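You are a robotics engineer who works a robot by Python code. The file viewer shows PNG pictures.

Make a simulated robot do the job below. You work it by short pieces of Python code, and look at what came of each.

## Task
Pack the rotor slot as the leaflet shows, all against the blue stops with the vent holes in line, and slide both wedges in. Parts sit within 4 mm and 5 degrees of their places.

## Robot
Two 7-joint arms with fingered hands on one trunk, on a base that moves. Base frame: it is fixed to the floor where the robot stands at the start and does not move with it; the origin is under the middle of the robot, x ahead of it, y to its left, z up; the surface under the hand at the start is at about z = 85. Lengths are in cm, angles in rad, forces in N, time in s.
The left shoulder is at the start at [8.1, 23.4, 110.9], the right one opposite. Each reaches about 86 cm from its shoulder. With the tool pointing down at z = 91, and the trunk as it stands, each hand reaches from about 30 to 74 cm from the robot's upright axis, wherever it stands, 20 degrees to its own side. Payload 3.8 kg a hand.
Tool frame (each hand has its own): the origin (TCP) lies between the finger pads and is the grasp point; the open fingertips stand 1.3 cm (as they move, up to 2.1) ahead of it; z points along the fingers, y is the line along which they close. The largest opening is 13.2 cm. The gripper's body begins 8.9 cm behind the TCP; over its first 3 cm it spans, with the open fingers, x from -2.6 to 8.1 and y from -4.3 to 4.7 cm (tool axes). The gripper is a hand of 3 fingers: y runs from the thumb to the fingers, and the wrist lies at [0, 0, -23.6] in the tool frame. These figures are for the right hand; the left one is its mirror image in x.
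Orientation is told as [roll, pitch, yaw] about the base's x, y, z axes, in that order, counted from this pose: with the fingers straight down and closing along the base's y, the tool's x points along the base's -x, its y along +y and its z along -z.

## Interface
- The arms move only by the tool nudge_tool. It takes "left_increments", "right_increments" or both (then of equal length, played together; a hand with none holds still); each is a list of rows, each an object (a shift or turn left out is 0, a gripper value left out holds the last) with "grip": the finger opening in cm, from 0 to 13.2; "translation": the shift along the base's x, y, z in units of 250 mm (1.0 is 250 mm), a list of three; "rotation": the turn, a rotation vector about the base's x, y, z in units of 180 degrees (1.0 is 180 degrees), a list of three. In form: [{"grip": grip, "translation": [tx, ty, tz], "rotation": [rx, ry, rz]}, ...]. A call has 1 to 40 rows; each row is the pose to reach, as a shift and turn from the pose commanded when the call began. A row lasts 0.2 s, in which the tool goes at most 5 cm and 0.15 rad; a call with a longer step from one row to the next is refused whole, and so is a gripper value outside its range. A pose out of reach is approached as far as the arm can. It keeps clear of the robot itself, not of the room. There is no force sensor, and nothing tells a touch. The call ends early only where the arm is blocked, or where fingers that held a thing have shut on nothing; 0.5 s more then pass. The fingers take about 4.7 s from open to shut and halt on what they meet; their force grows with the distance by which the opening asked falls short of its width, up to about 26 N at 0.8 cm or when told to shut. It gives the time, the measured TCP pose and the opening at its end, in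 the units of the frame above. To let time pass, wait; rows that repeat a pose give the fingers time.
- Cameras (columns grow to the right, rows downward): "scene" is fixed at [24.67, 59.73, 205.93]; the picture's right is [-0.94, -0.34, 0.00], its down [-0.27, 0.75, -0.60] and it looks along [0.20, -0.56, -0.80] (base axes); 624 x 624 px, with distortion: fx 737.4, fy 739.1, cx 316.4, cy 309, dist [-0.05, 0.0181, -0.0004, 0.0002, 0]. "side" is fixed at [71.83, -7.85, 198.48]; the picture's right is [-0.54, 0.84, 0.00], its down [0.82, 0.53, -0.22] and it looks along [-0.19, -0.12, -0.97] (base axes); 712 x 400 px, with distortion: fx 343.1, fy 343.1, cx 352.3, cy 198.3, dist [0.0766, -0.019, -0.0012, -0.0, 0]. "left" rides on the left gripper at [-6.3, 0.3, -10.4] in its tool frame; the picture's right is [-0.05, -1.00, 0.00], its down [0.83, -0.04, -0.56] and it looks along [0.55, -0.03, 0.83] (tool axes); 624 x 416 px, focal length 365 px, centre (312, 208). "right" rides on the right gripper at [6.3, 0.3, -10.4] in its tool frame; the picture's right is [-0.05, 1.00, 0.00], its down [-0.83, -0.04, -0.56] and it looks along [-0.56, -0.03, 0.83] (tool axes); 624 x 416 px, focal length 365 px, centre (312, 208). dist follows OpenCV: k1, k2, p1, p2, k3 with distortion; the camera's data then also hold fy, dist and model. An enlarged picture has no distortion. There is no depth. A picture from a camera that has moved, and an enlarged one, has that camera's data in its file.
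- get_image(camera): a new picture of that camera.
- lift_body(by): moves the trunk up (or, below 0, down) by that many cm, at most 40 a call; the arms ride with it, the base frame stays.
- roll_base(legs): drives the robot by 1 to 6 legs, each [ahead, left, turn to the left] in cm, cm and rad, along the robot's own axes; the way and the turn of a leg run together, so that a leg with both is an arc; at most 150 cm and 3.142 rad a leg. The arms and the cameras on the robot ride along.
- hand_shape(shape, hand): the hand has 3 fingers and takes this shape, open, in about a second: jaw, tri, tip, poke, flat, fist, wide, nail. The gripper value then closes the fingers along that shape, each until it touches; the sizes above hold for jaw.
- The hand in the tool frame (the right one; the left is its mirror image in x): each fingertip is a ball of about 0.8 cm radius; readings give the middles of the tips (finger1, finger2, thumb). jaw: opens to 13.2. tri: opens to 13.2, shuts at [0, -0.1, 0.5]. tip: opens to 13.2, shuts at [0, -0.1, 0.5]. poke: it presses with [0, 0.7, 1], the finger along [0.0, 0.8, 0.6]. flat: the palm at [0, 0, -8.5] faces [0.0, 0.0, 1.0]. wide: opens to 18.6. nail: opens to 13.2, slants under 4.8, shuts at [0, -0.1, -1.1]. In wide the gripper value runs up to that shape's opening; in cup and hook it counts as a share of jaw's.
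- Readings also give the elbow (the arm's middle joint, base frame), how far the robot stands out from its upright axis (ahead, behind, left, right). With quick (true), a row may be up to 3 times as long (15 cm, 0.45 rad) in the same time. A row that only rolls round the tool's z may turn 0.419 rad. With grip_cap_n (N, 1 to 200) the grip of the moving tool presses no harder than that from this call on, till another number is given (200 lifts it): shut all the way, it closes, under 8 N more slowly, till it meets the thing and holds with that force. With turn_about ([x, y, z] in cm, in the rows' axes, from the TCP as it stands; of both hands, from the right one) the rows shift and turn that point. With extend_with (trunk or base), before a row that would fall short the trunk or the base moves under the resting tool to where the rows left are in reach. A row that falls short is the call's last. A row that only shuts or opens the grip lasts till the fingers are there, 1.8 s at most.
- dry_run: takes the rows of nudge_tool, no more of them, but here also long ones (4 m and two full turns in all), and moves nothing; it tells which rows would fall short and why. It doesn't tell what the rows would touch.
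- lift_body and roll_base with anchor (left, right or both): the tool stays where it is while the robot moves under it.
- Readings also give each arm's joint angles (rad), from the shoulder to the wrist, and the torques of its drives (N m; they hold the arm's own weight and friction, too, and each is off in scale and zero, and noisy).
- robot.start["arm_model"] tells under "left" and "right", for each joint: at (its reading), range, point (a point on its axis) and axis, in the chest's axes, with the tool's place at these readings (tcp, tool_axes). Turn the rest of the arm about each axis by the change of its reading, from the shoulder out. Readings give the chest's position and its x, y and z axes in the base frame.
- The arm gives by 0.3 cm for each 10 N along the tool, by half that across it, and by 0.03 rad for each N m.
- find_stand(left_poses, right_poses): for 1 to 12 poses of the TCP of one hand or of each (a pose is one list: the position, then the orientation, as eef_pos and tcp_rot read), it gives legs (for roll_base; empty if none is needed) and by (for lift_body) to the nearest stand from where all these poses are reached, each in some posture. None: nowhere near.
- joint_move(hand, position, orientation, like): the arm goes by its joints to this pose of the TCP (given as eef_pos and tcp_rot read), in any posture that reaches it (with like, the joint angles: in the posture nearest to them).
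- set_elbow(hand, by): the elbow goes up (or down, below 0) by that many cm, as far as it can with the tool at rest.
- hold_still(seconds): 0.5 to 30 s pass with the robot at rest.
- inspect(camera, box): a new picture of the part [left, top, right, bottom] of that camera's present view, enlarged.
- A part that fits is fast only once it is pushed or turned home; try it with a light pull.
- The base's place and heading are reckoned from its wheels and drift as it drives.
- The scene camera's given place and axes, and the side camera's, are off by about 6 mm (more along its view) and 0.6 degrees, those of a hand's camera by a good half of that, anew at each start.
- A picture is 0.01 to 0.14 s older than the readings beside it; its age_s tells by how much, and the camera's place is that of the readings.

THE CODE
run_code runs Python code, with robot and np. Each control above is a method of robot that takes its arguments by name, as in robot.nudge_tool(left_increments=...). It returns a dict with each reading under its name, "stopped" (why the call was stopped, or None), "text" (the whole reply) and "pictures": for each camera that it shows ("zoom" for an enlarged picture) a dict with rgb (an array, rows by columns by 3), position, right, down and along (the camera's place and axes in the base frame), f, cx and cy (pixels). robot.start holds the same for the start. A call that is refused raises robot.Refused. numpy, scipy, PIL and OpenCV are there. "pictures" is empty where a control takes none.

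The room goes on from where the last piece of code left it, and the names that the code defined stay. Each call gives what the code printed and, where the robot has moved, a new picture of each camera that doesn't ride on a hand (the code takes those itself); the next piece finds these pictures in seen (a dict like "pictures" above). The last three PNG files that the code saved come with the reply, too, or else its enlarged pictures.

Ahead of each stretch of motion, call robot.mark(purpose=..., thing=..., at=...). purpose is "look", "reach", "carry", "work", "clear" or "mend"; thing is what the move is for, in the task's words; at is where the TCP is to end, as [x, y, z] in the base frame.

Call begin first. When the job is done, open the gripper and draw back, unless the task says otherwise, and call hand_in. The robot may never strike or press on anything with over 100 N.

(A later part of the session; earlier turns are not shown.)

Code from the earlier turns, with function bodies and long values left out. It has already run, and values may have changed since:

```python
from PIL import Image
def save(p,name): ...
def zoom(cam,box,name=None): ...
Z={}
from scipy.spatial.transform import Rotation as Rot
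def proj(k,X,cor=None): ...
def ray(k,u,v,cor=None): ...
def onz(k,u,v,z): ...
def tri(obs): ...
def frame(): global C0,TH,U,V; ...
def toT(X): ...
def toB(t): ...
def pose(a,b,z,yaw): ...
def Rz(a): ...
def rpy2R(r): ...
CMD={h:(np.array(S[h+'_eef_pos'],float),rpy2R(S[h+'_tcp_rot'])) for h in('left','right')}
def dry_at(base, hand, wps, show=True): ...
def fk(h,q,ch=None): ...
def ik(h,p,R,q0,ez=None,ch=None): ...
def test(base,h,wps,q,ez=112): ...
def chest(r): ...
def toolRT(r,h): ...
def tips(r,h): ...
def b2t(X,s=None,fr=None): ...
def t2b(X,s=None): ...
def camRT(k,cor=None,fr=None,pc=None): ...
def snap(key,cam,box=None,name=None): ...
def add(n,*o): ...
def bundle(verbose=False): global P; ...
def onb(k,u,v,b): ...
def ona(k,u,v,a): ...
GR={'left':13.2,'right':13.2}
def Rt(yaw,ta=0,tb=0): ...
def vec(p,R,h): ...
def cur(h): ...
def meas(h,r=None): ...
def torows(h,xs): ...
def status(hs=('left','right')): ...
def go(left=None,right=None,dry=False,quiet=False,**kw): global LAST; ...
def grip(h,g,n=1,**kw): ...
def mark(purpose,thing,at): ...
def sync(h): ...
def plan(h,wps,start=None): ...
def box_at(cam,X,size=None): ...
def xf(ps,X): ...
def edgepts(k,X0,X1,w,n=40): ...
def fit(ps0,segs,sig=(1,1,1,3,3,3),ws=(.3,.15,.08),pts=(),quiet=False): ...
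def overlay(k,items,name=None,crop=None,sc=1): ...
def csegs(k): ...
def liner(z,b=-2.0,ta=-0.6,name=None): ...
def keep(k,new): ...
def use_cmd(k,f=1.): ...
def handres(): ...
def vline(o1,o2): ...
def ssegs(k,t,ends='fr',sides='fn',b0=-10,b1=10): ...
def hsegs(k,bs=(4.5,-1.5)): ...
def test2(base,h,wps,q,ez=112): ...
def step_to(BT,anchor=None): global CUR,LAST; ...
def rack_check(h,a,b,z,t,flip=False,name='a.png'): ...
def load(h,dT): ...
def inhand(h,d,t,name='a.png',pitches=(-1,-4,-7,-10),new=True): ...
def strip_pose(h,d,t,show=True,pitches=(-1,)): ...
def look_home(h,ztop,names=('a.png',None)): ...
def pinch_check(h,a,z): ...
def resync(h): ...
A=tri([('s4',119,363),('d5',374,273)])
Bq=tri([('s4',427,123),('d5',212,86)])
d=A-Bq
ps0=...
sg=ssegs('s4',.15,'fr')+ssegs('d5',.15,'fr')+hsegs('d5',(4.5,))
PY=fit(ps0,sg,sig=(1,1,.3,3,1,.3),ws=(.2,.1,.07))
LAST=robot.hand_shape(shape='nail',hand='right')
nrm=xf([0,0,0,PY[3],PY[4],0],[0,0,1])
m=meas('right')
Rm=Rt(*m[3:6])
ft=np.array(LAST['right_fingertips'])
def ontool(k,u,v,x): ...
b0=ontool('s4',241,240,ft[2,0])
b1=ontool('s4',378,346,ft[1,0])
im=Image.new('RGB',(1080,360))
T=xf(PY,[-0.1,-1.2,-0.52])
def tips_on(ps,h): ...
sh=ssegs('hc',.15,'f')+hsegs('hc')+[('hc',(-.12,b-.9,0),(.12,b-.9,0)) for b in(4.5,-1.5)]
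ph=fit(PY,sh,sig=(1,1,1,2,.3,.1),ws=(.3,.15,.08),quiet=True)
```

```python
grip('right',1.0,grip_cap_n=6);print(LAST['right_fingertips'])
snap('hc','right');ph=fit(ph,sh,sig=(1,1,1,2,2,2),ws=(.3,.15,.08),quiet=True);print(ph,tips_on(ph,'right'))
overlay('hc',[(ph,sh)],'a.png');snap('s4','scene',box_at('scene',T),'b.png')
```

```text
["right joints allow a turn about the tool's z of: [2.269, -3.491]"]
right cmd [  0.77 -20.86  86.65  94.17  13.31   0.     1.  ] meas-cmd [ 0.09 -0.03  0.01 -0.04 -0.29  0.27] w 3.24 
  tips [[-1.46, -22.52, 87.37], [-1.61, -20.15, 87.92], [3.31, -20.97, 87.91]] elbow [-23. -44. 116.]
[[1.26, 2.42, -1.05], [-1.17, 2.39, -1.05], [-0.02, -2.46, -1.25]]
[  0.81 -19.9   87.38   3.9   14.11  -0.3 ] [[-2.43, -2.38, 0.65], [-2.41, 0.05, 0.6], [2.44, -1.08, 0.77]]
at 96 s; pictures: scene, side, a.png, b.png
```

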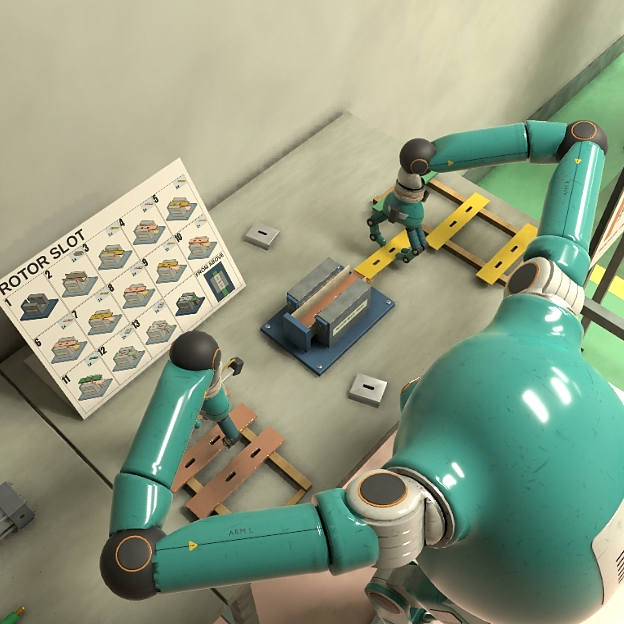

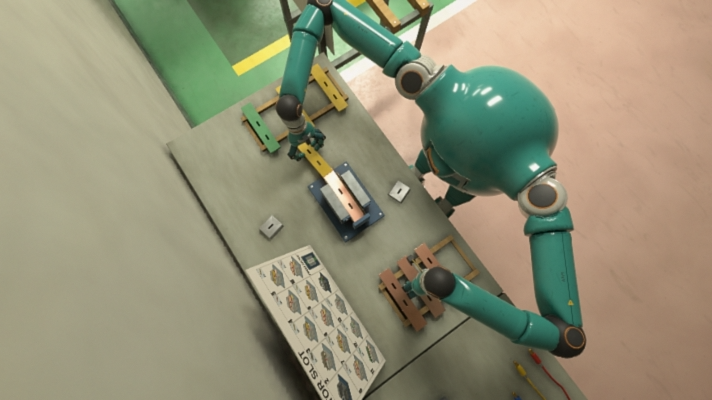

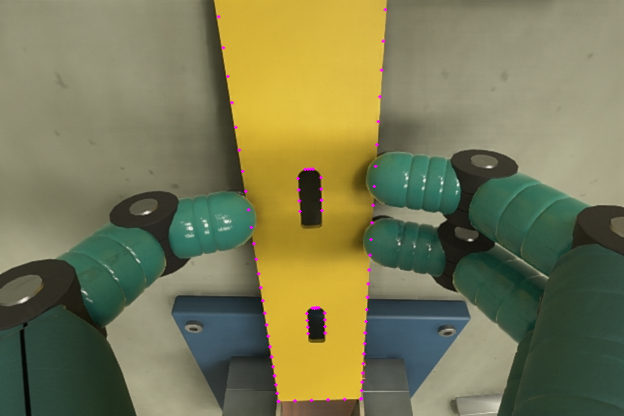

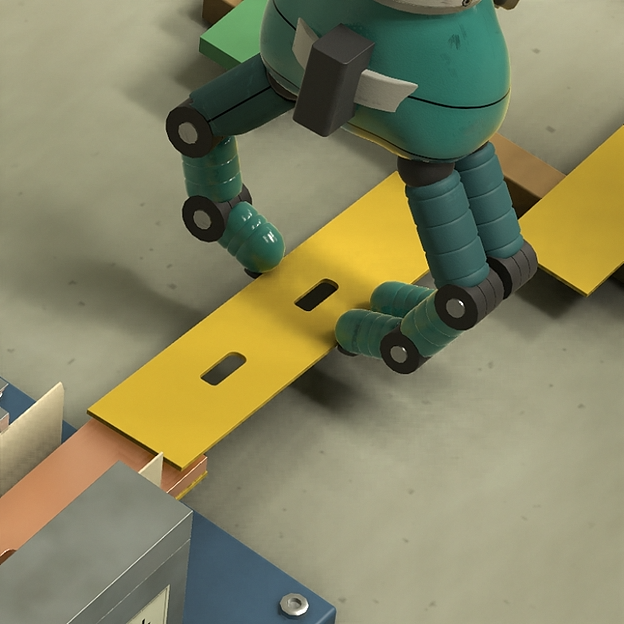

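```python
T2=T+nrm*0.9
go(right=[dict(a=T2[0],b=T2[1],z=T2[2],v=1.2)]);print(LAST['right_fingertips'])
snap('hc','right')
for off in(0.9,0.4):
    p0=ph.copy();p0[:3]+=nrm*off;p2=fit(p0,sh,sig=(1,1,1,2,3,2),ws=(.4,.2,.08),quiet=True);print(p2,tips_on(p2,'right'))
overlay('hc',[(p2,sh)],'a.png');snap('s4','scene',box_at('scene',T),'b.png')
```

```text
["right joints allow a turn about the tool's z of: [2.269, -3.491]"]
right cmd [  0.77 -21.07  87.53  94.17  13.31   0.     1.  ] meas-cmd [-0.17  0.12  0.07 -0.04 -0.29  0.27] w 3.25 
  tips [[-1.72, -22.58, 88.31], [-1.86, -20.25, 88.89], [3.06, -21.03, 88.85]] elbow [-23. -44. 116.]
[[1.26, 2.42, -1.05], [-1.15, 2.39, -1.09], [-0.02, -2.46, -1.25]]
[  0.75 -20.01  88.26   3.92  13.61  -0.81] [[-2.62, -2.31, 0.68], [-2.6, 0.1, 0.7], [2.26, -1.01, 0.78]]
[  0.75 -20.01  88.26   3.91  13.62  -0.83] [[-2.62, -2.31, 0.69], [-2.6, 0.1, 0.71], [2.26, -1.01, 0.78]]
at 98 s; pictures: scene, side, a.png, b.png
```

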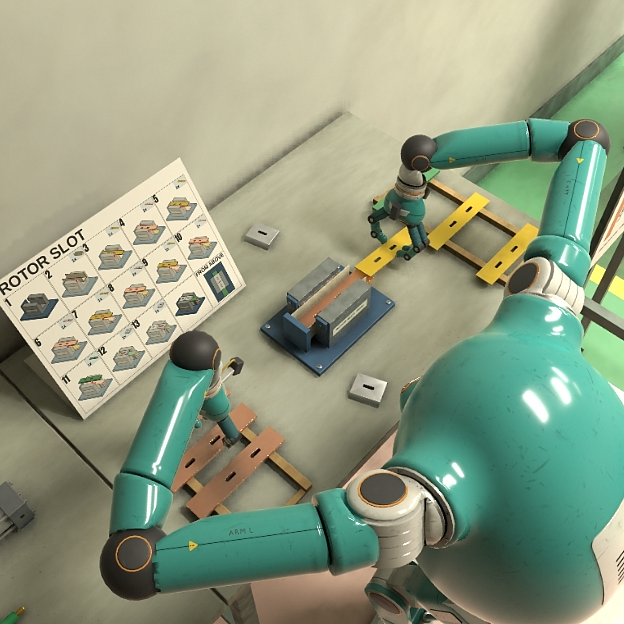

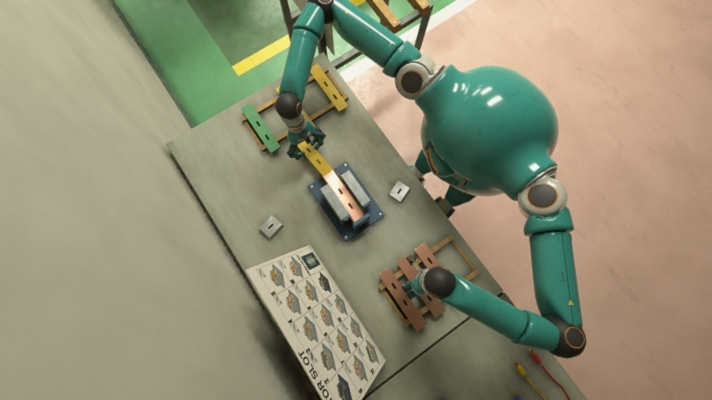

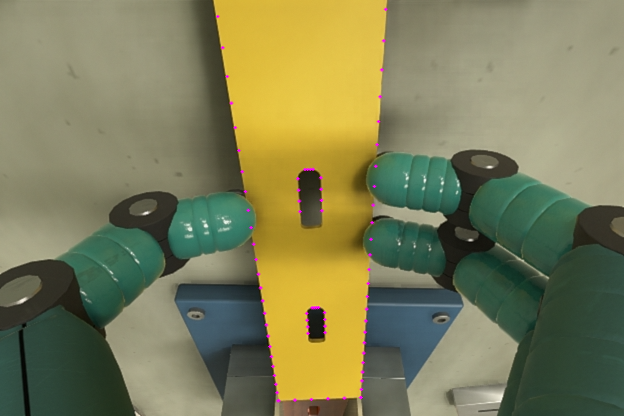

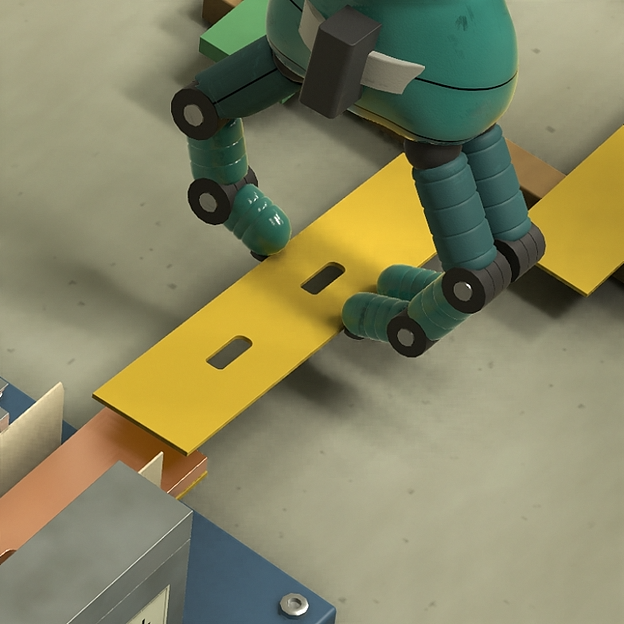

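```python
mark('carry','second yellow strip',[0,-10.8,89.3])
go(right=[dict(a=0,b=-20,z=94.6,yaw=90.2,ta=0,v=7,w=14,r=2.5),dict(b=-10.8,v=8)])
def inhand(h,d,t,name='a.png',pitches=(-1,-4,-7,-10),new=True):
    m=meas(h);yw=m[3]-(90 if h=='right' else -90);u=Rz(np.radians(yw))@[0,1,0];dz=0.4 if LAST[h+'_shape']=='nail' else -0.45+t/2
    if new: snap('hc',h)
    sh=ssegs('hc',t,'f')+hsegs('hc')+[('hc',(-.12,b-.9,0),(.12,b-.9,0)) for b in(4.5,-1.5)];best=None
    for pt in pitches:
        ph=fit([m[0]+d*u[0],m[1]+d*u[1],m[2]+dz,yw,pt*u[1]+m[4],0],sh,sig=(1,.25,1,4,6,1),ws=(.35,.2,.1),quiet=True)
        sc=0
        for k,A,Bq in sh:
            e=edgepts(k,xf(ph,A),xf(ph,Bq),.08);sc+=(np.abs(((proj(k,xf(ph,np.array(A)+(np.array(Bq)-np.array(A))*e[:,:1]))-e[:,1:3])*e[:,3:5]).sum(1))<.8).sum()
        if best is None or sc>best[0]: best=(sc,ph)
    ph=best[1];print('in hand',ph,'rel',ph[:3]-m[:3],'score',best[0])
    if name: overlay('hc',[(ph,sh)],name)
    return ph
def core_in_hand(k='hc'):
    L=[((5.5,-6,0),(5.5,6,0)),((-5.5,-6,0),(-5.5,6,0)),((-5.5,6,0),(-2.4,6,0)),((5.5,6,0),(2.4,6,0)),((2.4,-6,0),(2.4,6,0)),((-2.4,-6,0),(-2.4,6,0)),((8,-11.5,-8.25),(8,-7,-8.25)),((-8,-11.5,-8.25),(-8,-7,-8.25)),((8,-11.5,-9.4),(4.5,-11.5,-9.4)),((-8,-11.5,-9.4),(-4.5,-11.5,-9.4))]
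    pc=fit([0,0,94.38,0,0,0],[(k,a,b) for a,b in L],sig=(1,1,.4,2,.5,.5),ws=(.35,.2,.1),quiet=True);return pc
def rel(ph,pc):
    Rc=Rot.from_euler('XYZ',[pc[4],pc[5],pc[3]],degrees=True).as_matrix();return np.concatenate([(ph[:3]-pc[:3])@Rc+[0,0,94.38],ph[3:]-pc[3:]])
ps,ph=strip_pose('right',1.0,.15,pitches=(0,),show=False);pc=core_in_hand();print('core',pc,'rel',rel(ph,pc));save(Z['hc'],'a.png')
```

```text
["right joints allow a turn about the tool's z of: [1.745, -4.189]"]
right cmd [ -0.  -10.8  94.6  90.2  -0.    0.    1. ] meas-cmd [-0.03  0.   -0.01  0.26 -0.23  0.11] w 3.25 
  tips [[-2.44, -12.07, 95.65], [-2.31, -9.63, 95.63], [2.68, -10.79, 95.77]] elbow [-12. -37. 112.]
in hand [ 0.1  -9.71 94.99  0.03  0.56 -0.73] rel [0.13 1.09 0.4 ] score 331
fixed [ 0.09 -9.57 95.1   0.27  0.1  -0.68]
core [ 0.05 -0.01 94.27 -0.06  0.69 -0.02] rel [ 0.06 -9.69 95.22  0.08 -0.14 -0.71]
at 101 s; pictures: scene, side, a.png
```

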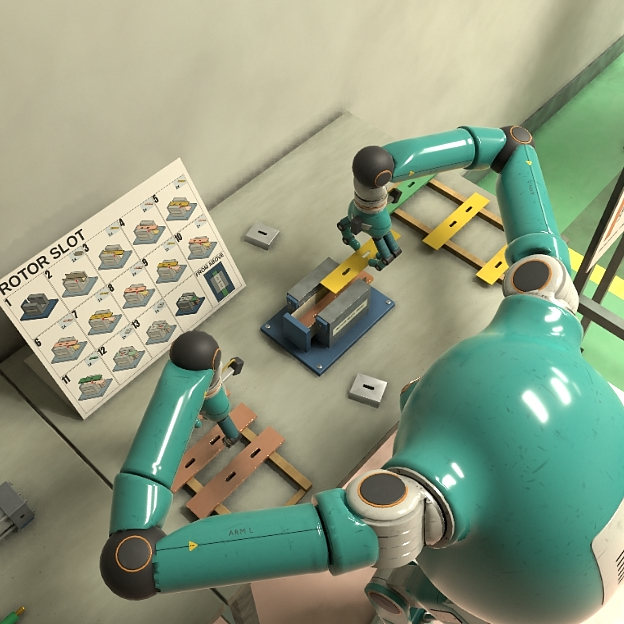

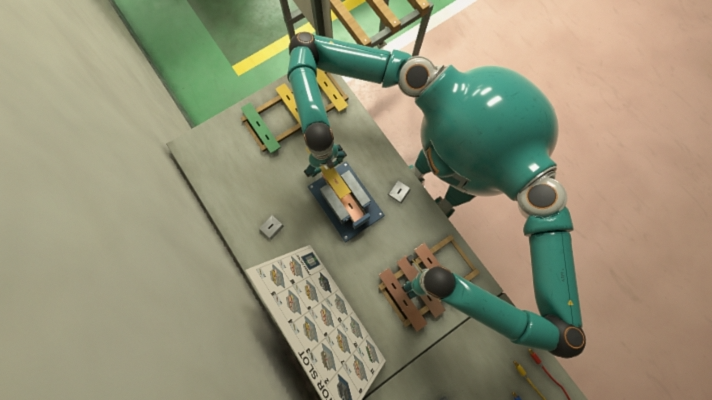

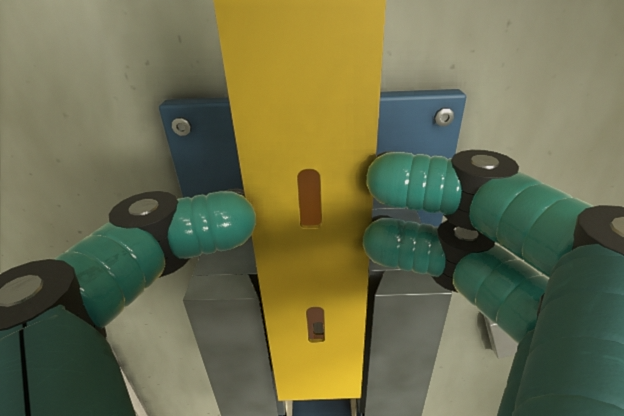

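```python
c=cur('right')
go(right=[dict(a=c[0]-0.06,yaw=c[3]-0.15,z=c[2]-1.5,v=4),dict(z=c[2]-5.5,v=3.5)])
p2=inhand('right',1.1,.15,pitches=(0,2),name=None)
assert abs(p2[4]-meas('right')[4]-0.8)<1.5 and LAST['right_gripper_width']>2.9
def push_home(h,zmid,rear,thing,other=None):
    nail=LAST[h+'_shape']=='nail';z=zmid-1.1 if nail else zmid+0.52;a=(2.6 if nail else 3.15)*(1 if h=='right' else -1)
    mark('work',thing,[a,-13.45,z])
    W=[dict(b=rear-2.95,ta=0,yaw=90 if h=='right' else -90,z=z,v=10,r=0.5),dict(a=a,v=8,r=0.5),dict(b=-14.4,v=4.5),dict(b=-13.43,v=2)]
    go(**{h:W},**(other or {}))
def look_home(ztop,name='a.png'):
    snap('s4','scene',box_at('scene',[0,-4,91]));sg=ssegs('s4',0,'r','f',b0=-10,b1=-7.3)
    ps=fit([0,-1.45,ztop,0,0,0],sg,sig=(1,2,.001,.01,.001,.001),ws=(.3,.15,.1),quiet=True);print('home',ps[:2])
    overlay('s4',[(ps,sg)],name);return ps
grip('right',4.8,quiet=True)
push_home('right',89.4,-19.7,'second yellow strip')
look_home(89.4);snap('d5','side',box_at('side',[0,0,90]),'b.png')
```

```text
["right joints allow a turn about the tool's z of: [1.745, -4.189]"]
right cmd [ -0.06 -10.8   89.1   90.05  -0.     0.     1.  ] meas-cmd [ 0.01 -0.12  0.    0.06 -0.17  0.06] w 3.25 
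  tips [[-2.46, -12.19, 90.16], [-2.32, -9.75, 90.14], [2.67, -10.94, 90.29]] elbow [-12. -38. 110.]
in hand [ 0.08 -9.66 89.57 -0.2   0.78 -0.81] rel [0.13 1.26 0.47] score 326
["right joints allow a turn about the tool's z of: [1.745, -4.189]"]
["right joints allow a turn about the tool's z of: [1.745, -4.014]"]
right cmd [  2.6  -13.43  88.3   90.    -0.     0.     4.8 ] meas-cmd [-0.04  0.04  0.13 -0.06 -0.17  0.06] w 4.84 
  tips [[-0.58, -14.62, 89.52], [-0.72, -12.2, 89.44], [5.9, -13.46, 89.66]] elbow [-13. -38. 110.]
home [ 0.01 -1.49]
at 109 s; pictures: scene, side, a.png, b.png
```

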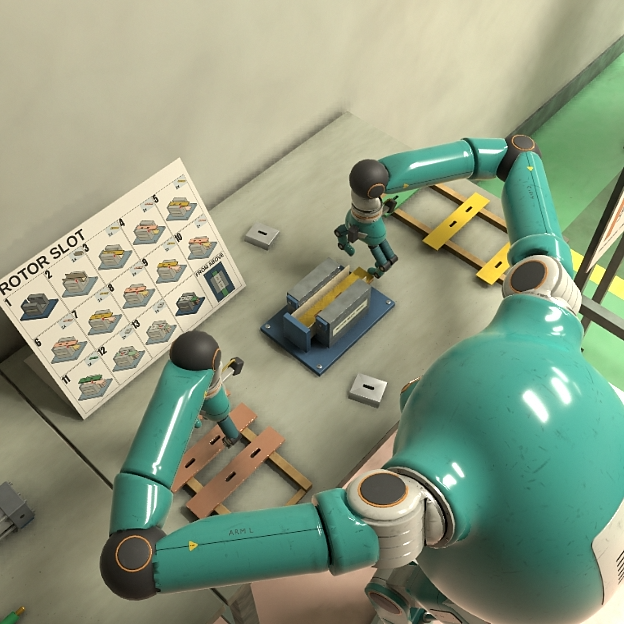

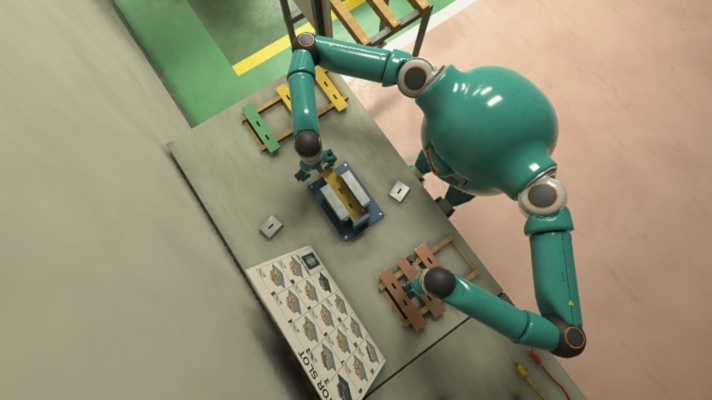

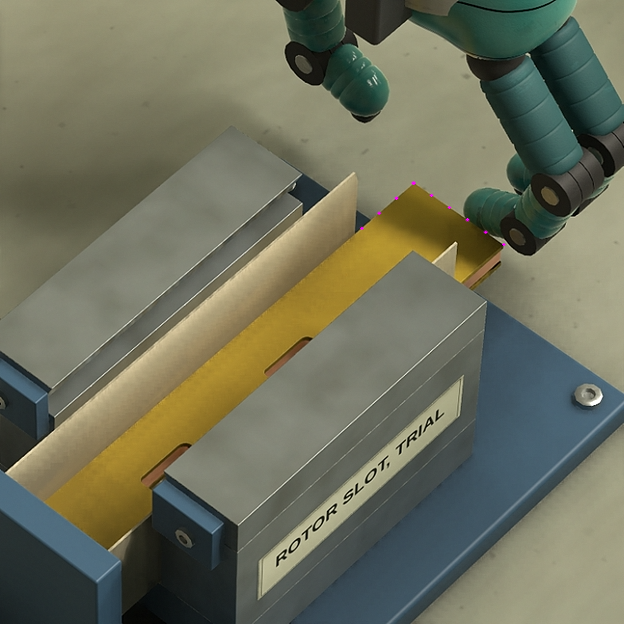

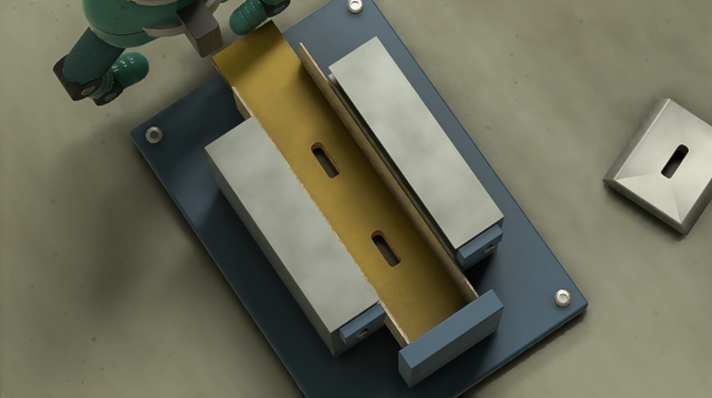

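```python
mark('reach','second copper strip',[-4,34.9,87.25])
go(left=[dict(a=-3.93,b=34.85,z=87.22,v=5)],right=[dict(b=-16,z=89,v=10,r=1.5),dict(b=-34,z=90)])
e=rack_check('left',-4.05,35.98,87.28,.8,name=None);print(tips_on(np.array([-4.05,35.98,87.28,0,0,0])+e,'left'))
grip('left',2.6,grip_cap_n=200)
assert 3.4<LAST['left_gripper_width']<4.1
mark('carry','second copper strip',[0,-10.75,90.4])
go(left=[dict(z=89.5,v=3)],quiet=True);ph=inhand('left',1.1,.8,pitches=(-2,-4,-6));print(tips_on(ph,'left'))
```

```text
["left joints allow a turn about the tool's z of: [0.873, -5.061]", "right joints allow a turn about the tool's z of: [2.443, -3.316]"]
left cmd [ -3.93  34.85  87.22 -90.    -0.     0.     4.9 ] meas-cmd [-0.11  0.    0.03  0.15 -0.23  0.06] w 4.84 
  tips [[-0.87, 33.7, 86.73], [-0.79, 36.08, 86.79], [-7.48, 34.88, 86.78]] elbow [-21.  60. 110.]
right cmd [  2.6 -34.   90.   90.   -0.    0.    4.8] meas-cmd [ 0.16 -0.09 -0.07 -0.06 -0.06  0.06] w 4.84 
  tips [[-0.38, -35.32, 91.01], [-0.53, -32.9, 90.94], [6.1, -34.16, 91.16]] elbow [-25. -44. 118.]
seen - known [ 0.02 -0.12 -0.    0.22]
[[3.15, -2.17, -0.55], [3.24, 0.21, -0.49], [-3.45, -0.96, -0.5]]
["left joints allow a turn about the tool's z of: [0.873, -5.061]"]
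left cmd [ -3.93  34.85  87.22 -90.    -0.     0.     2.6 ] meas-cmd [-0.14 -0.01 -0.01  0.15 -0.23  0.06] w 3.54 
  tips [[-1.6, 33.67, 86.8], [-1.59, 36.05, 86.69], [-6.73, 34.81, 86.81]] elbow [-21.  60. 110.]
["left joints allow a turn about the tool's z of: [0.873, -5.061]"]
in hand [-3.8  35.92 89.4   0.06 -2.47  0.08] rel [ 0.22  1.   -0.16] score 292
[[2.25, -2.16, -0.34], [2.26, 0.23, -0.35], [-2.88, -1.02, -0.28]]
at 113 s; pictures: scene, side, a.png
```

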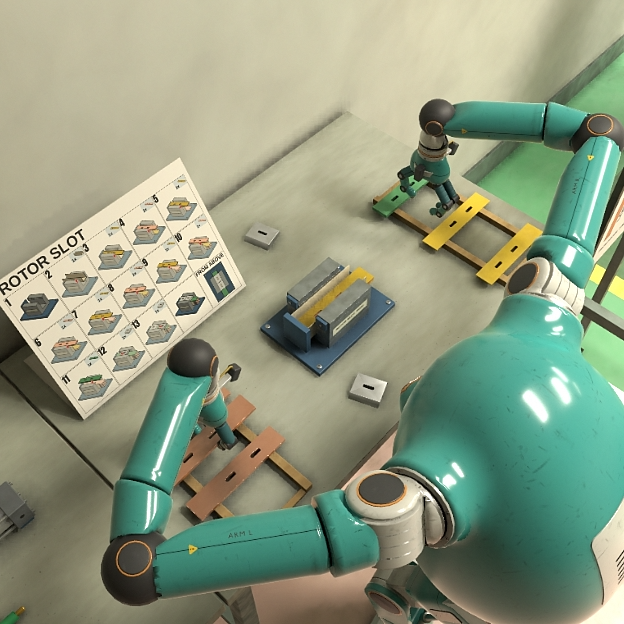

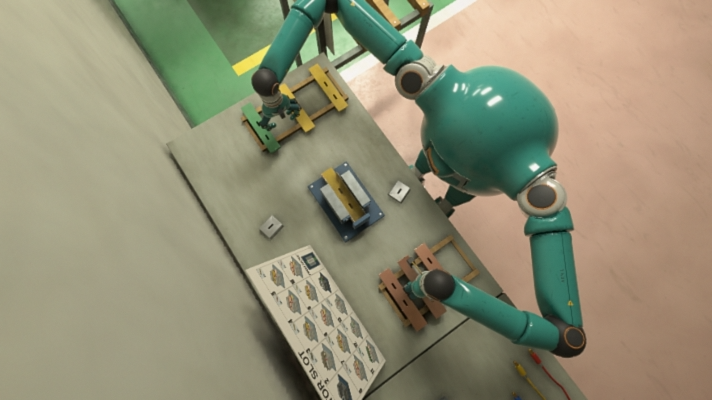

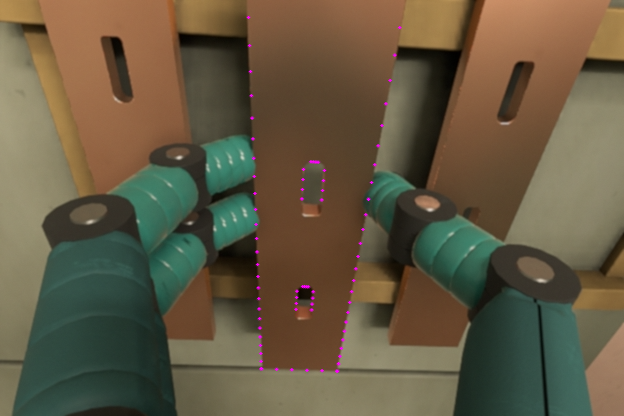

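```python
W=[dict(a=-3.5,b=31,z=97.3,v=8,r=4),dict(a=0.05,b=-10.75,z=96.5,ta=2.2,v=12)]
assert go(left=W+[dict(z=90.3)],dry=True)
go(left=W)
ps,ph=strip_pose('left',1.05,.8,pitches=(-2,-4),show=False);pc=core_in_hand();print('core',pc,'rel',rel(ph,pc));save(Z['hc'],'a.png');overlay('d5',[(ps,ssegs('d5',.8)+hsegs('d5'))],'b.png')
```

```text
27 rows: ['every row is in reach']
["left joints allow a turn about the tool's z of: [1.047, -4.887]"]
left cmd [  0.05 -10.75  96.5  -90.     2.2    0.     2.6 ] meas-cmd [-0.07 -0.1  -0.1   0.26 -0.42  0.18] w 3.46 
  tips [[2.45, -11.99, 95.95], [2.46, -9.61, 95.92], [-2.68, -10.87, 96.01]] elbow [-13.  16. 116.]
in hand [ 0.06 -9.7  96.3   0.25 -0.67  0.58] rel [ 0.09  1.15 -0.1 ] score 277
fixed [ 0.   -9.65 96.44  0.13 -0.96  1.08]
core [ 0.01  0.01 94.37 -0.07  1.13 -0.69] rel [ 0.09 -9.67 96.5   0.32 -1.81  1.28]
at 119 s; pictures: scene, side, a.png, b.png
```

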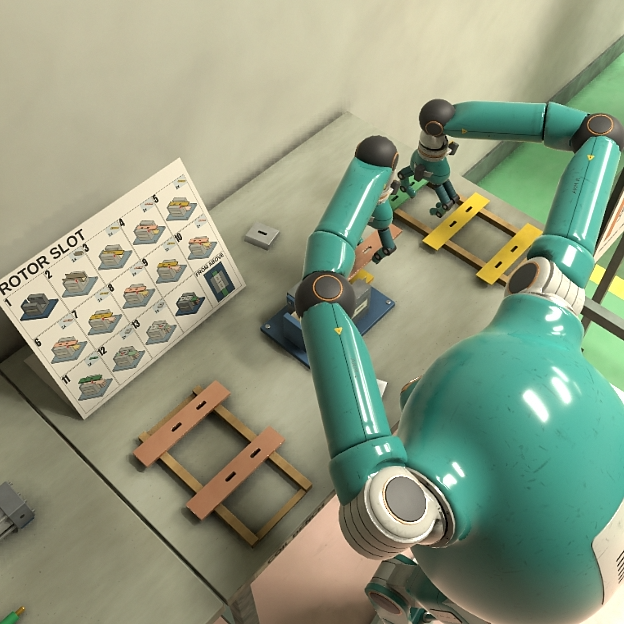

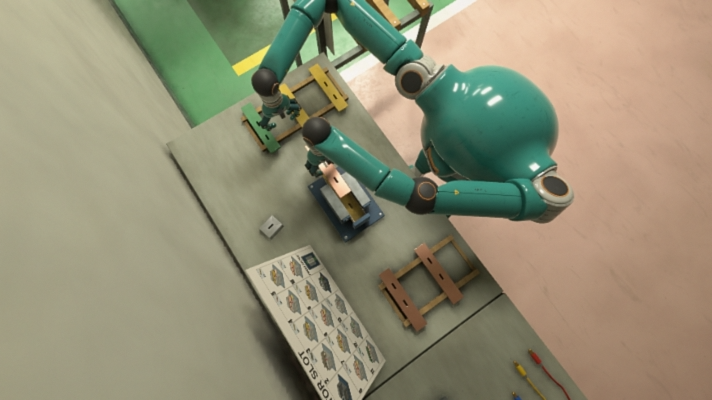

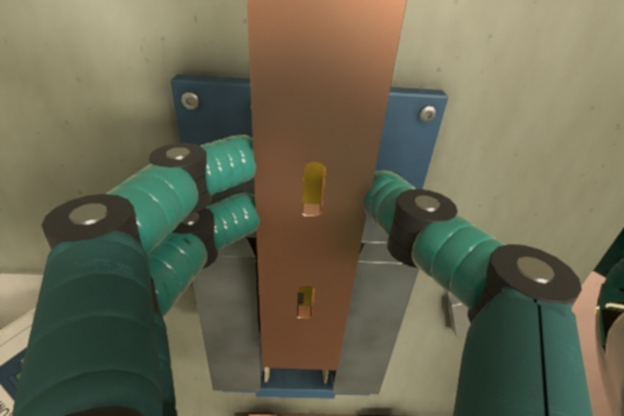

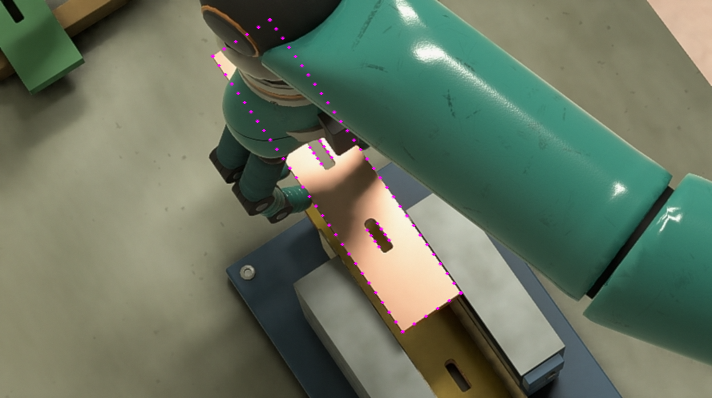

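```python
c=cur('left')
go(left=[dict(a=c[0]-0.01,yaw=c[3]-0.22,ta=2.6,z=c[2]-2,v=4),dict(z=c[2]-6.1,v=3)])
p2=inhand('left',1.1,.8,pitches=(-1,-3))
snap('d5','side',box_at('side',[0,-6,90]),'b.png')
```

```text
["left joints allow a turn about the tool's z of: [1.047, -4.887]"]
left cmd [  0.04 -10.75  90.4  -90.22   2.6    0.     2.6 ] meas-cmd [-0.03 -0.04  0.01  0.14 -0.37 -0.06] w 3.47 
  tips [[2.48, -11.95, 89.96], [2.5, -9.57, 89.95], [-2.65, -10.79, 90.01]] elbow [-12.  16. 113.]
in hand [ 0.04 -9.35 89.9  -0.02  0.8   0.58] rel [ 0.04  1.45 -0.51] score 296
at 122 s; pictures: scene, side, a.png, b.png
```

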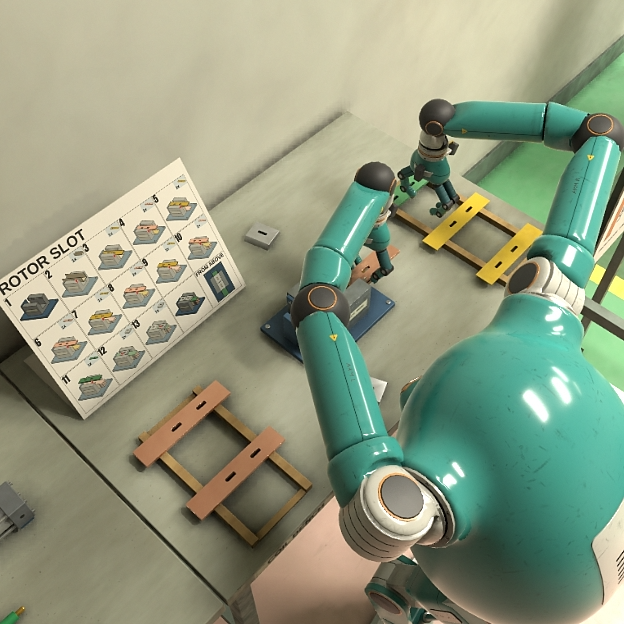

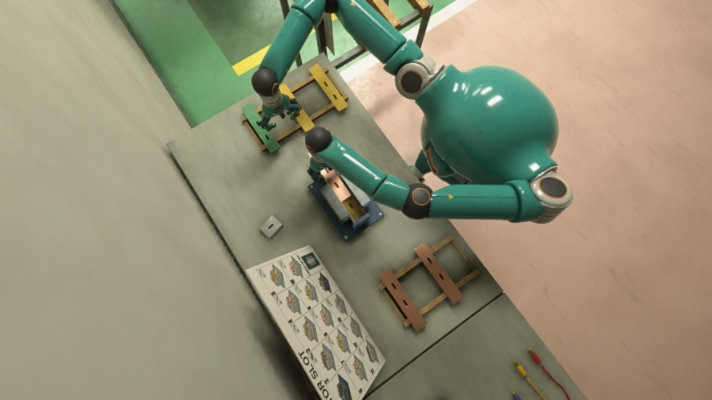

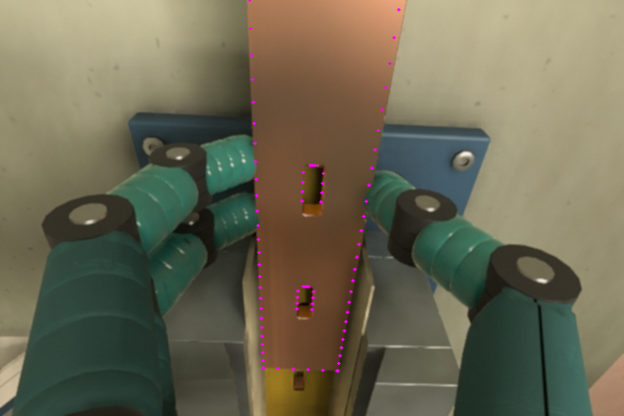

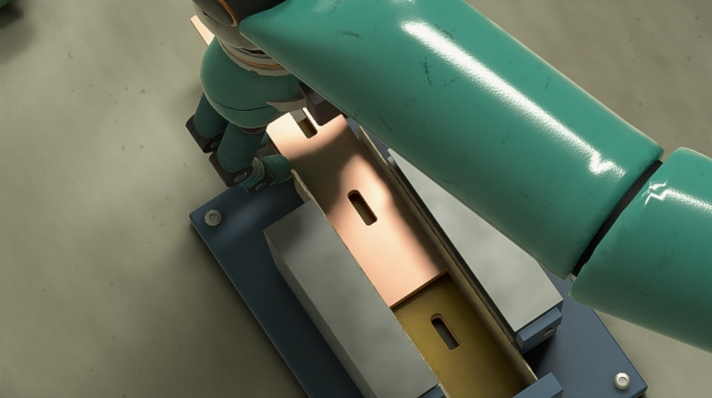

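```python
def stack_still(ztop):
    snap('d5','side',box_at('side',[0,0,90]));ps=fit([0,-1.5,ztop,0,0,0],hsegs('d5',(4.5,))+[('d5',(-.12,4.5+s*.9,0),(.12,4.5+s*.9,0)) for s in(1,-1)],sig=(1,2,.001,.01,.001,.001),ws=(.4,.2,.1),quiet=True);print('under',ps[:2]);return abs(ps[1]+1.5)<0.25
mark('clear','second copper strip',[0,-10.75,98])
grip('left',4.9,quiet=True);assert stack_still(89.4)
def push_copper(zmid,rear,thing,LW):
    XL=plan('left',[dict(z=97.5,ta=0,v=12,r=1.5)]+LW)
    mark('work',thing,[2.6,-13.43,zmid-1.1])
    XR=[cur('right')]*6+plan('right',[dict(a=2.6,b=rear-2.8,z=zmid-1.1,v=11),dict(b=-14.4,v=4.5),dict(b=-13.4,v=2)])
    assert go(left=XL,right=XR,dry=True);go(left=XL,right=XR)
push_copper(89.85,-19.7,'second copper strip',[dict(a=-6,b=16,z=97,yaw=10,r=6),dict(a=-11.05,b=36.9,z=91,yaw=90)])
look_home(90.2);snap('d5','side',box_at('side',[0,0,90]),'b.png');e=rack_check('left',-11.02,35.95,87.28,.8,flip=True,name='c.png')
```

```text
["left joints allow a turn about the tool's z of: [1.047, -4.887]"]
under [ 0.06 -1.48]
29 rows: ['left hand would fall short: row 29 (row 29: joint 7 at its end (1 is at the shoulder); short by 0.2 cm and 2.077 rad; another posture of the arm reaches the last pose; with extend_with the robot looks for a place from which the rows are in reach)']
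Traceback (most recent call last):
  File "code71", line 10, in <module>
    push_copper(89.85,-19.7,'second copper strip',[dict(a=-6,b=16,z=97,yaw=10,r=6),dict(a=-11.05,b=36.9,z=91,yaw=90)])
    ~~~~~~~~~~~^^^^^^^^^^^^^^^^^^^^^^^^^^^^^^^^^^^^^^^^^^^^^^^^^^^^^^^^^^^^^^^^^^^^^^^^^^^^^^^^^^^^^^^^^^^^^^^^^^^^^^^
  File "code71", line 9, in push_copper
    assert go(left=XL,right=XR,dry=True);go(left=XL,right=XR)
           ~~^^^^^^^^^^^^^^^^^^^^^^^^^^^
AssertionError
at 123 s; pictures: scene, side, 277_zoom.png
```

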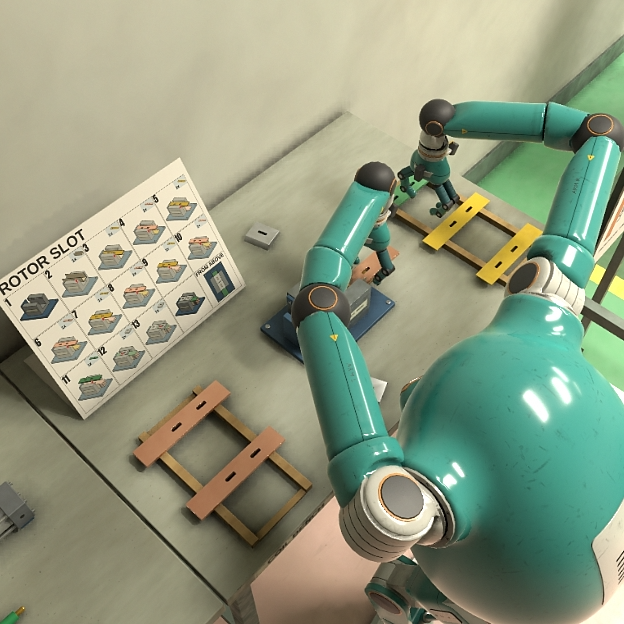

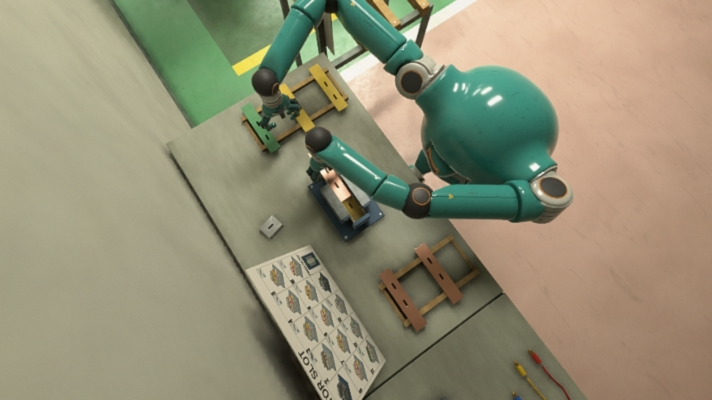

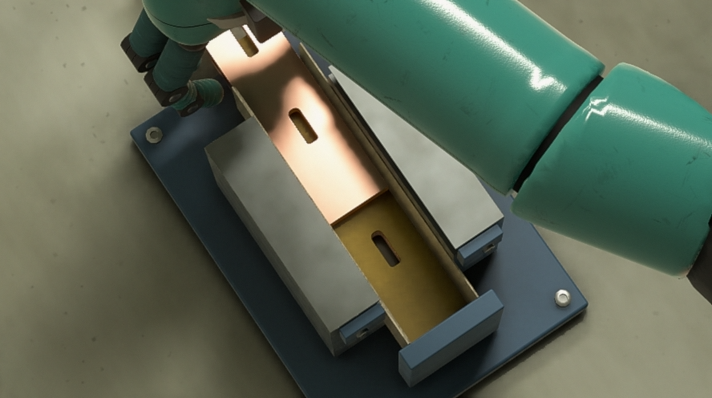

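```python
_torows=torows
def torows(h,xs):
    rows=_torows(h,xs);prev=np.zeros(3)
    for r in rows:
        v=np.array(r['rotation']);n=np.linalg.norm(v)
        if n>0.5:
            alt=v-2*v/n
            if np.linalg.norm(alt-prev)<np.linalg.norm(v-prev): v=alt
        r['rotation']=[float(x) for x in v];prev=v
    return rows
push_copper(89.85,-19.7,'second copper strip',[dict(a=-6,b=16,z=97,yaw=10,r=6),dict(a=-11.05,b=36.9,z=91,yaw=90)])
look_home(90.2);snap('d5','side',box_at('side',[0,0,90]),'b.png');e=rack_check('left',-11.02,35.95,87.28,.8,flip=True,name='c.png')
```

```text
29 rows: ['every row is in reach']
["left joints allow a turn about the tool's z of: [4.014, -1.92]", "right joints allow a turn about the tool's z of: [1.745, -4.014]"]
left cmd [-11.05  36.9   91.    90.    -0.     0.     4.9 ] meas-cmd [-0.1  -0.02  0.1   0.23  0.34 -0.17] w 4.83 
  tips [[-14.35, 38.08, 90.57], [-14.37, 35.63, 90.55], [-7.87, 36.85, 90.65]] elbow [-27.  62. 118.]
right cmd [  2.6  -13.4   88.75  90.    -0.     0.     4.8 ] meas-cmd [-0.02  0.04  0.09 -0.06 -0.06  0.06] w 4.84 
  tips [[-0.56, -14.6, 89.92], [-0.7, -12.18, 89.85], [5.92, -13.43, 90.07]] elbow [-13. -39. 109.]
home [-0.01 -1.46]
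seen - known [-0.07 -0.18  0.    0.15]
at 129 s; pictures: scene, side, a.png, b.png, c.png
```

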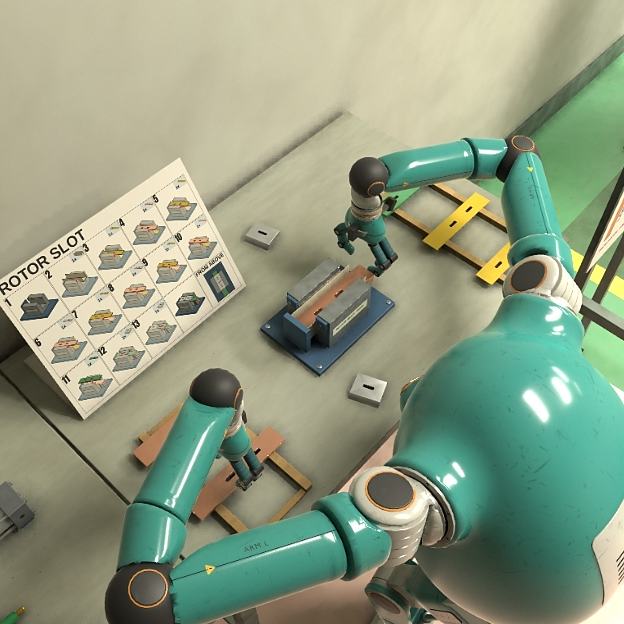

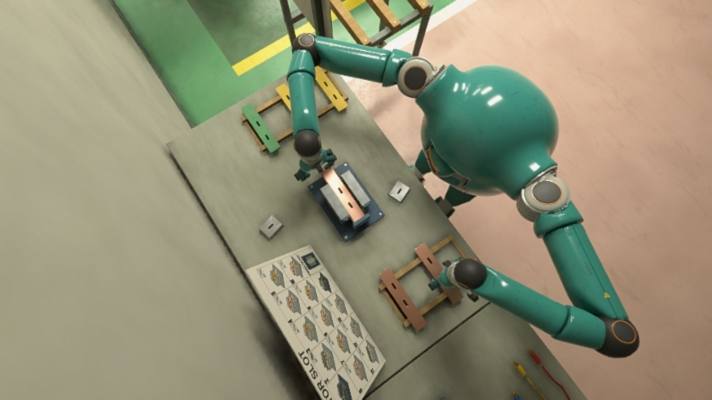

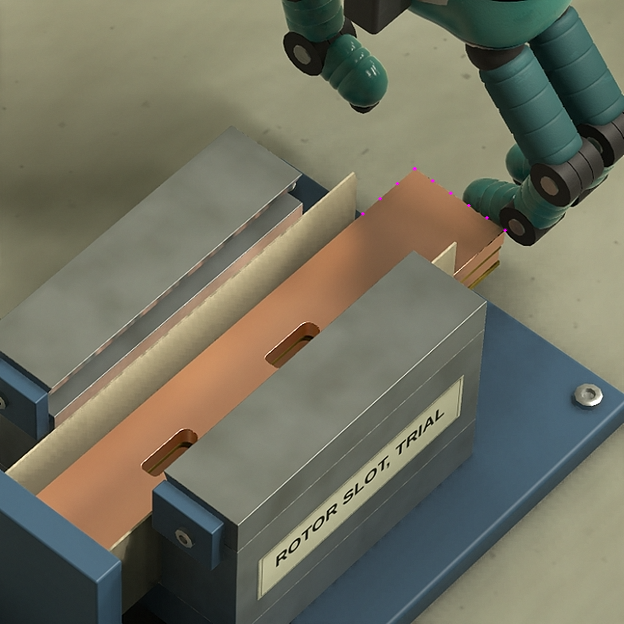

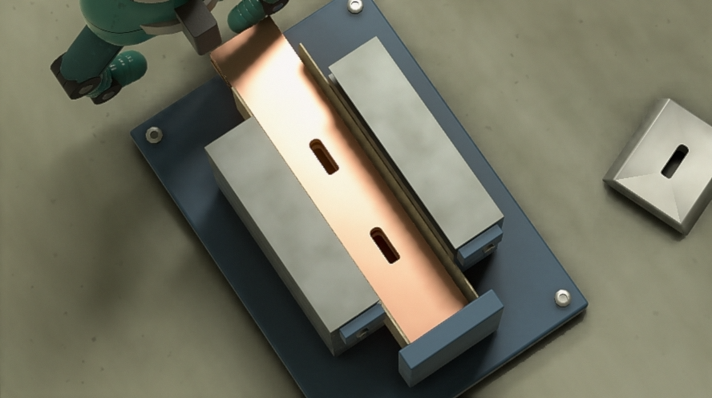

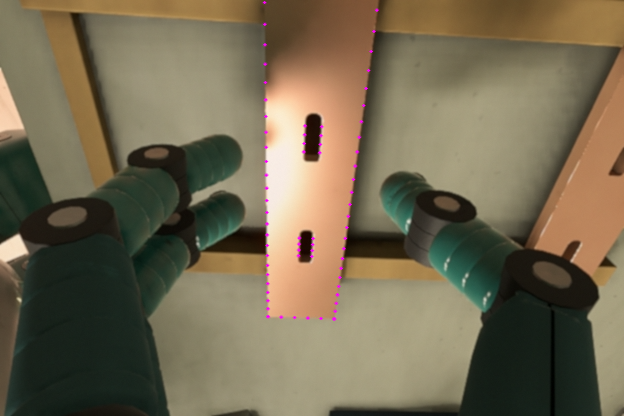

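```python
mark('reach','third yellow strip',[-18,-39.2,86.1])
W=[dict(b=-15.5,z=89.5,v=10,r=1.5),dict(a=-4,b=-30,z=90,r=6),dict(a=-18.05,b=-39.2,z=88.5)]
ok=go(right=W+[dict(z=86.1),dict(z=90),dict(a=-3,b=-29,z=94.6),dict(a=0,b=-10.8),dict(z=90)],dry=True)
if ok:
    go(right=W);print(LAST['right_joint angles']);e=rack_check('right',-17.96,-38.01,86.66,.15)
```

```text
26 rows: ['every row is in reach']
["right joints allow a turn about the tool's z of: [2.618, -3.316]"]
right cmd [-18.05 -39.2   88.5   90.    -0.     0.     4.8 ] meas-cmd [ 0.11 -0.02  0.08 -0.06 -0.17  0.06] w 4.84 
  tips [[-21.08, -40.46, 89.67], [-21.23, -38.04, 89.59], [-14.6, -39.29, 89.81]] elbow [-45. -45. 100.]
[-0.356, 1.065, 1.1, 2.283, -1.623, 1.988, 0.323]
seen - known [ 0.18  0.05  0.   -0.16]
at 133 s; pictures: scene, side, a.png
```

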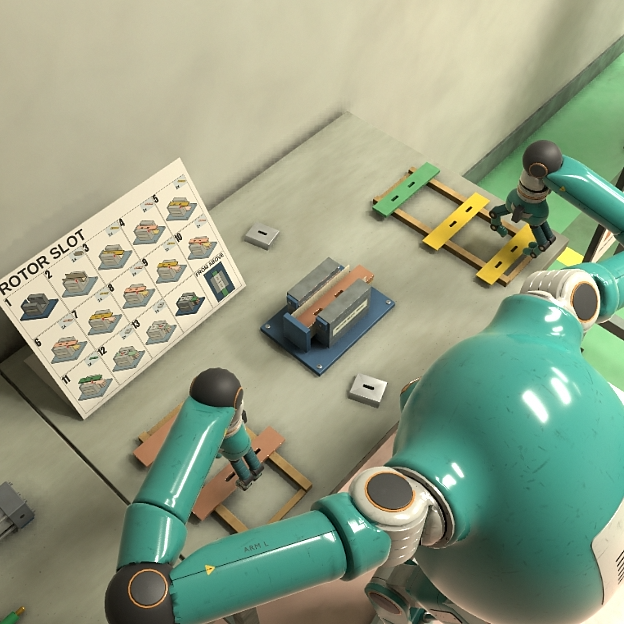

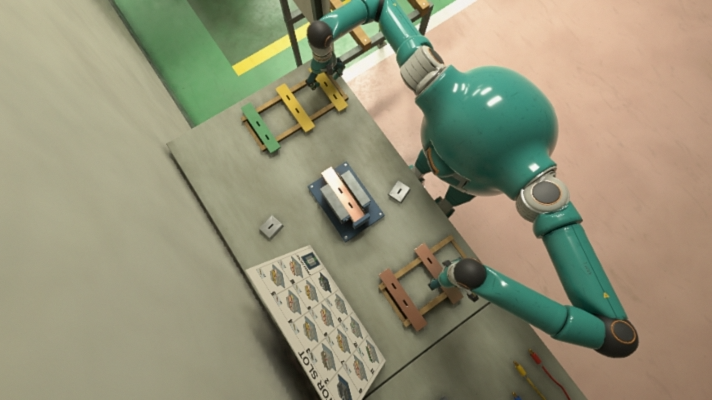

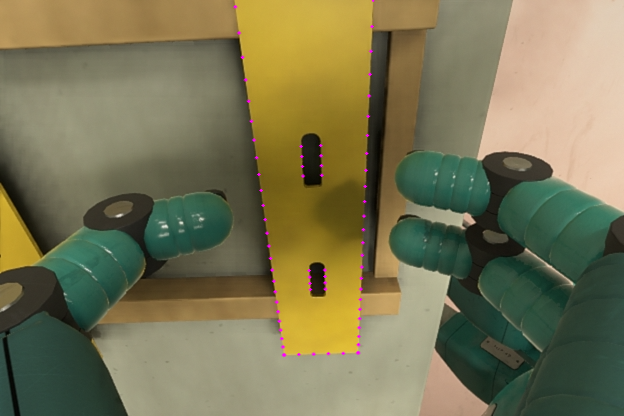

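```python
def as_cmd(h,k='hc'):
    # give the hand picture the camera place of the commanded pose, free of reading noise
    sx=1 if h=='right' else -1
    M=np.array([[-0.0518,sx*0.9987,0],[-0.8300*sx,-0.0432,-0.556],[-0.5553*sx,-0.0287,0.8312]]).T;p,R=CMD[h];Rc=R@M
    Z[k]=dict(Z[k],position=p+R@np.array([6.33*sx,0.33,-10.4]),right=Rc[:,0],down=Rc[:,1],along=Rc[:,2])
_snap=snap
def snap(key,cam,box=None,name=None):
    _snap(key,cam,box,name)
    if key=='hc': as_cmd(cam)
    return Z[key]
SH=ssegs('hc',.15,'f')+hsegs('hc')+[('hc',(-.12,b-.9,0),(.12,b-.9,0)) for b in(4.5,-1.5)]
def pxw(ph,row=200):
    o=[]
    for s in(2,-2):
        uv=proj('hc',xf(ph,[[s,b,0] for b in np.linspace(-5,8,30)]));o.append(np.interp(row,uv[:,1],uv[:,0]))
    return round(abs(o[1]-o[0]),1),round((o[0]+o[1])/2,1)
go(right=[dict(a=-18.0,z=86.12,v=4)])
snap('hc','right',name='a.png');ph=fit([-17.96,-38.01,86.66,0,0,0],SH,sig=(1,1,1,2,.3,.1),quiet=True);print(ph,pxw(ph))
```

```text
["right joints allow a turn about the tool's z of: [2.618, -3.316]"]
right cmd [-18.   -39.2   86.12  90.    -0.     0.     4.8 ] meas-cmd [ 0.02  0.17  0.07 -0.06 -0.17  0.06] w 4.84 
  tips [[-21.12, -40.26, 87.28], [-21.26, -37.84, 87.2], [-14.63, -39.1, 87.42]] elbow [-47. -45. 104.]
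[-18.   -38.2   86.74   0.03   0.82  -0.  ] (np.float64(127.5), np.float64(312.5))
at 134 s; pictures: scene, side, a.png
```

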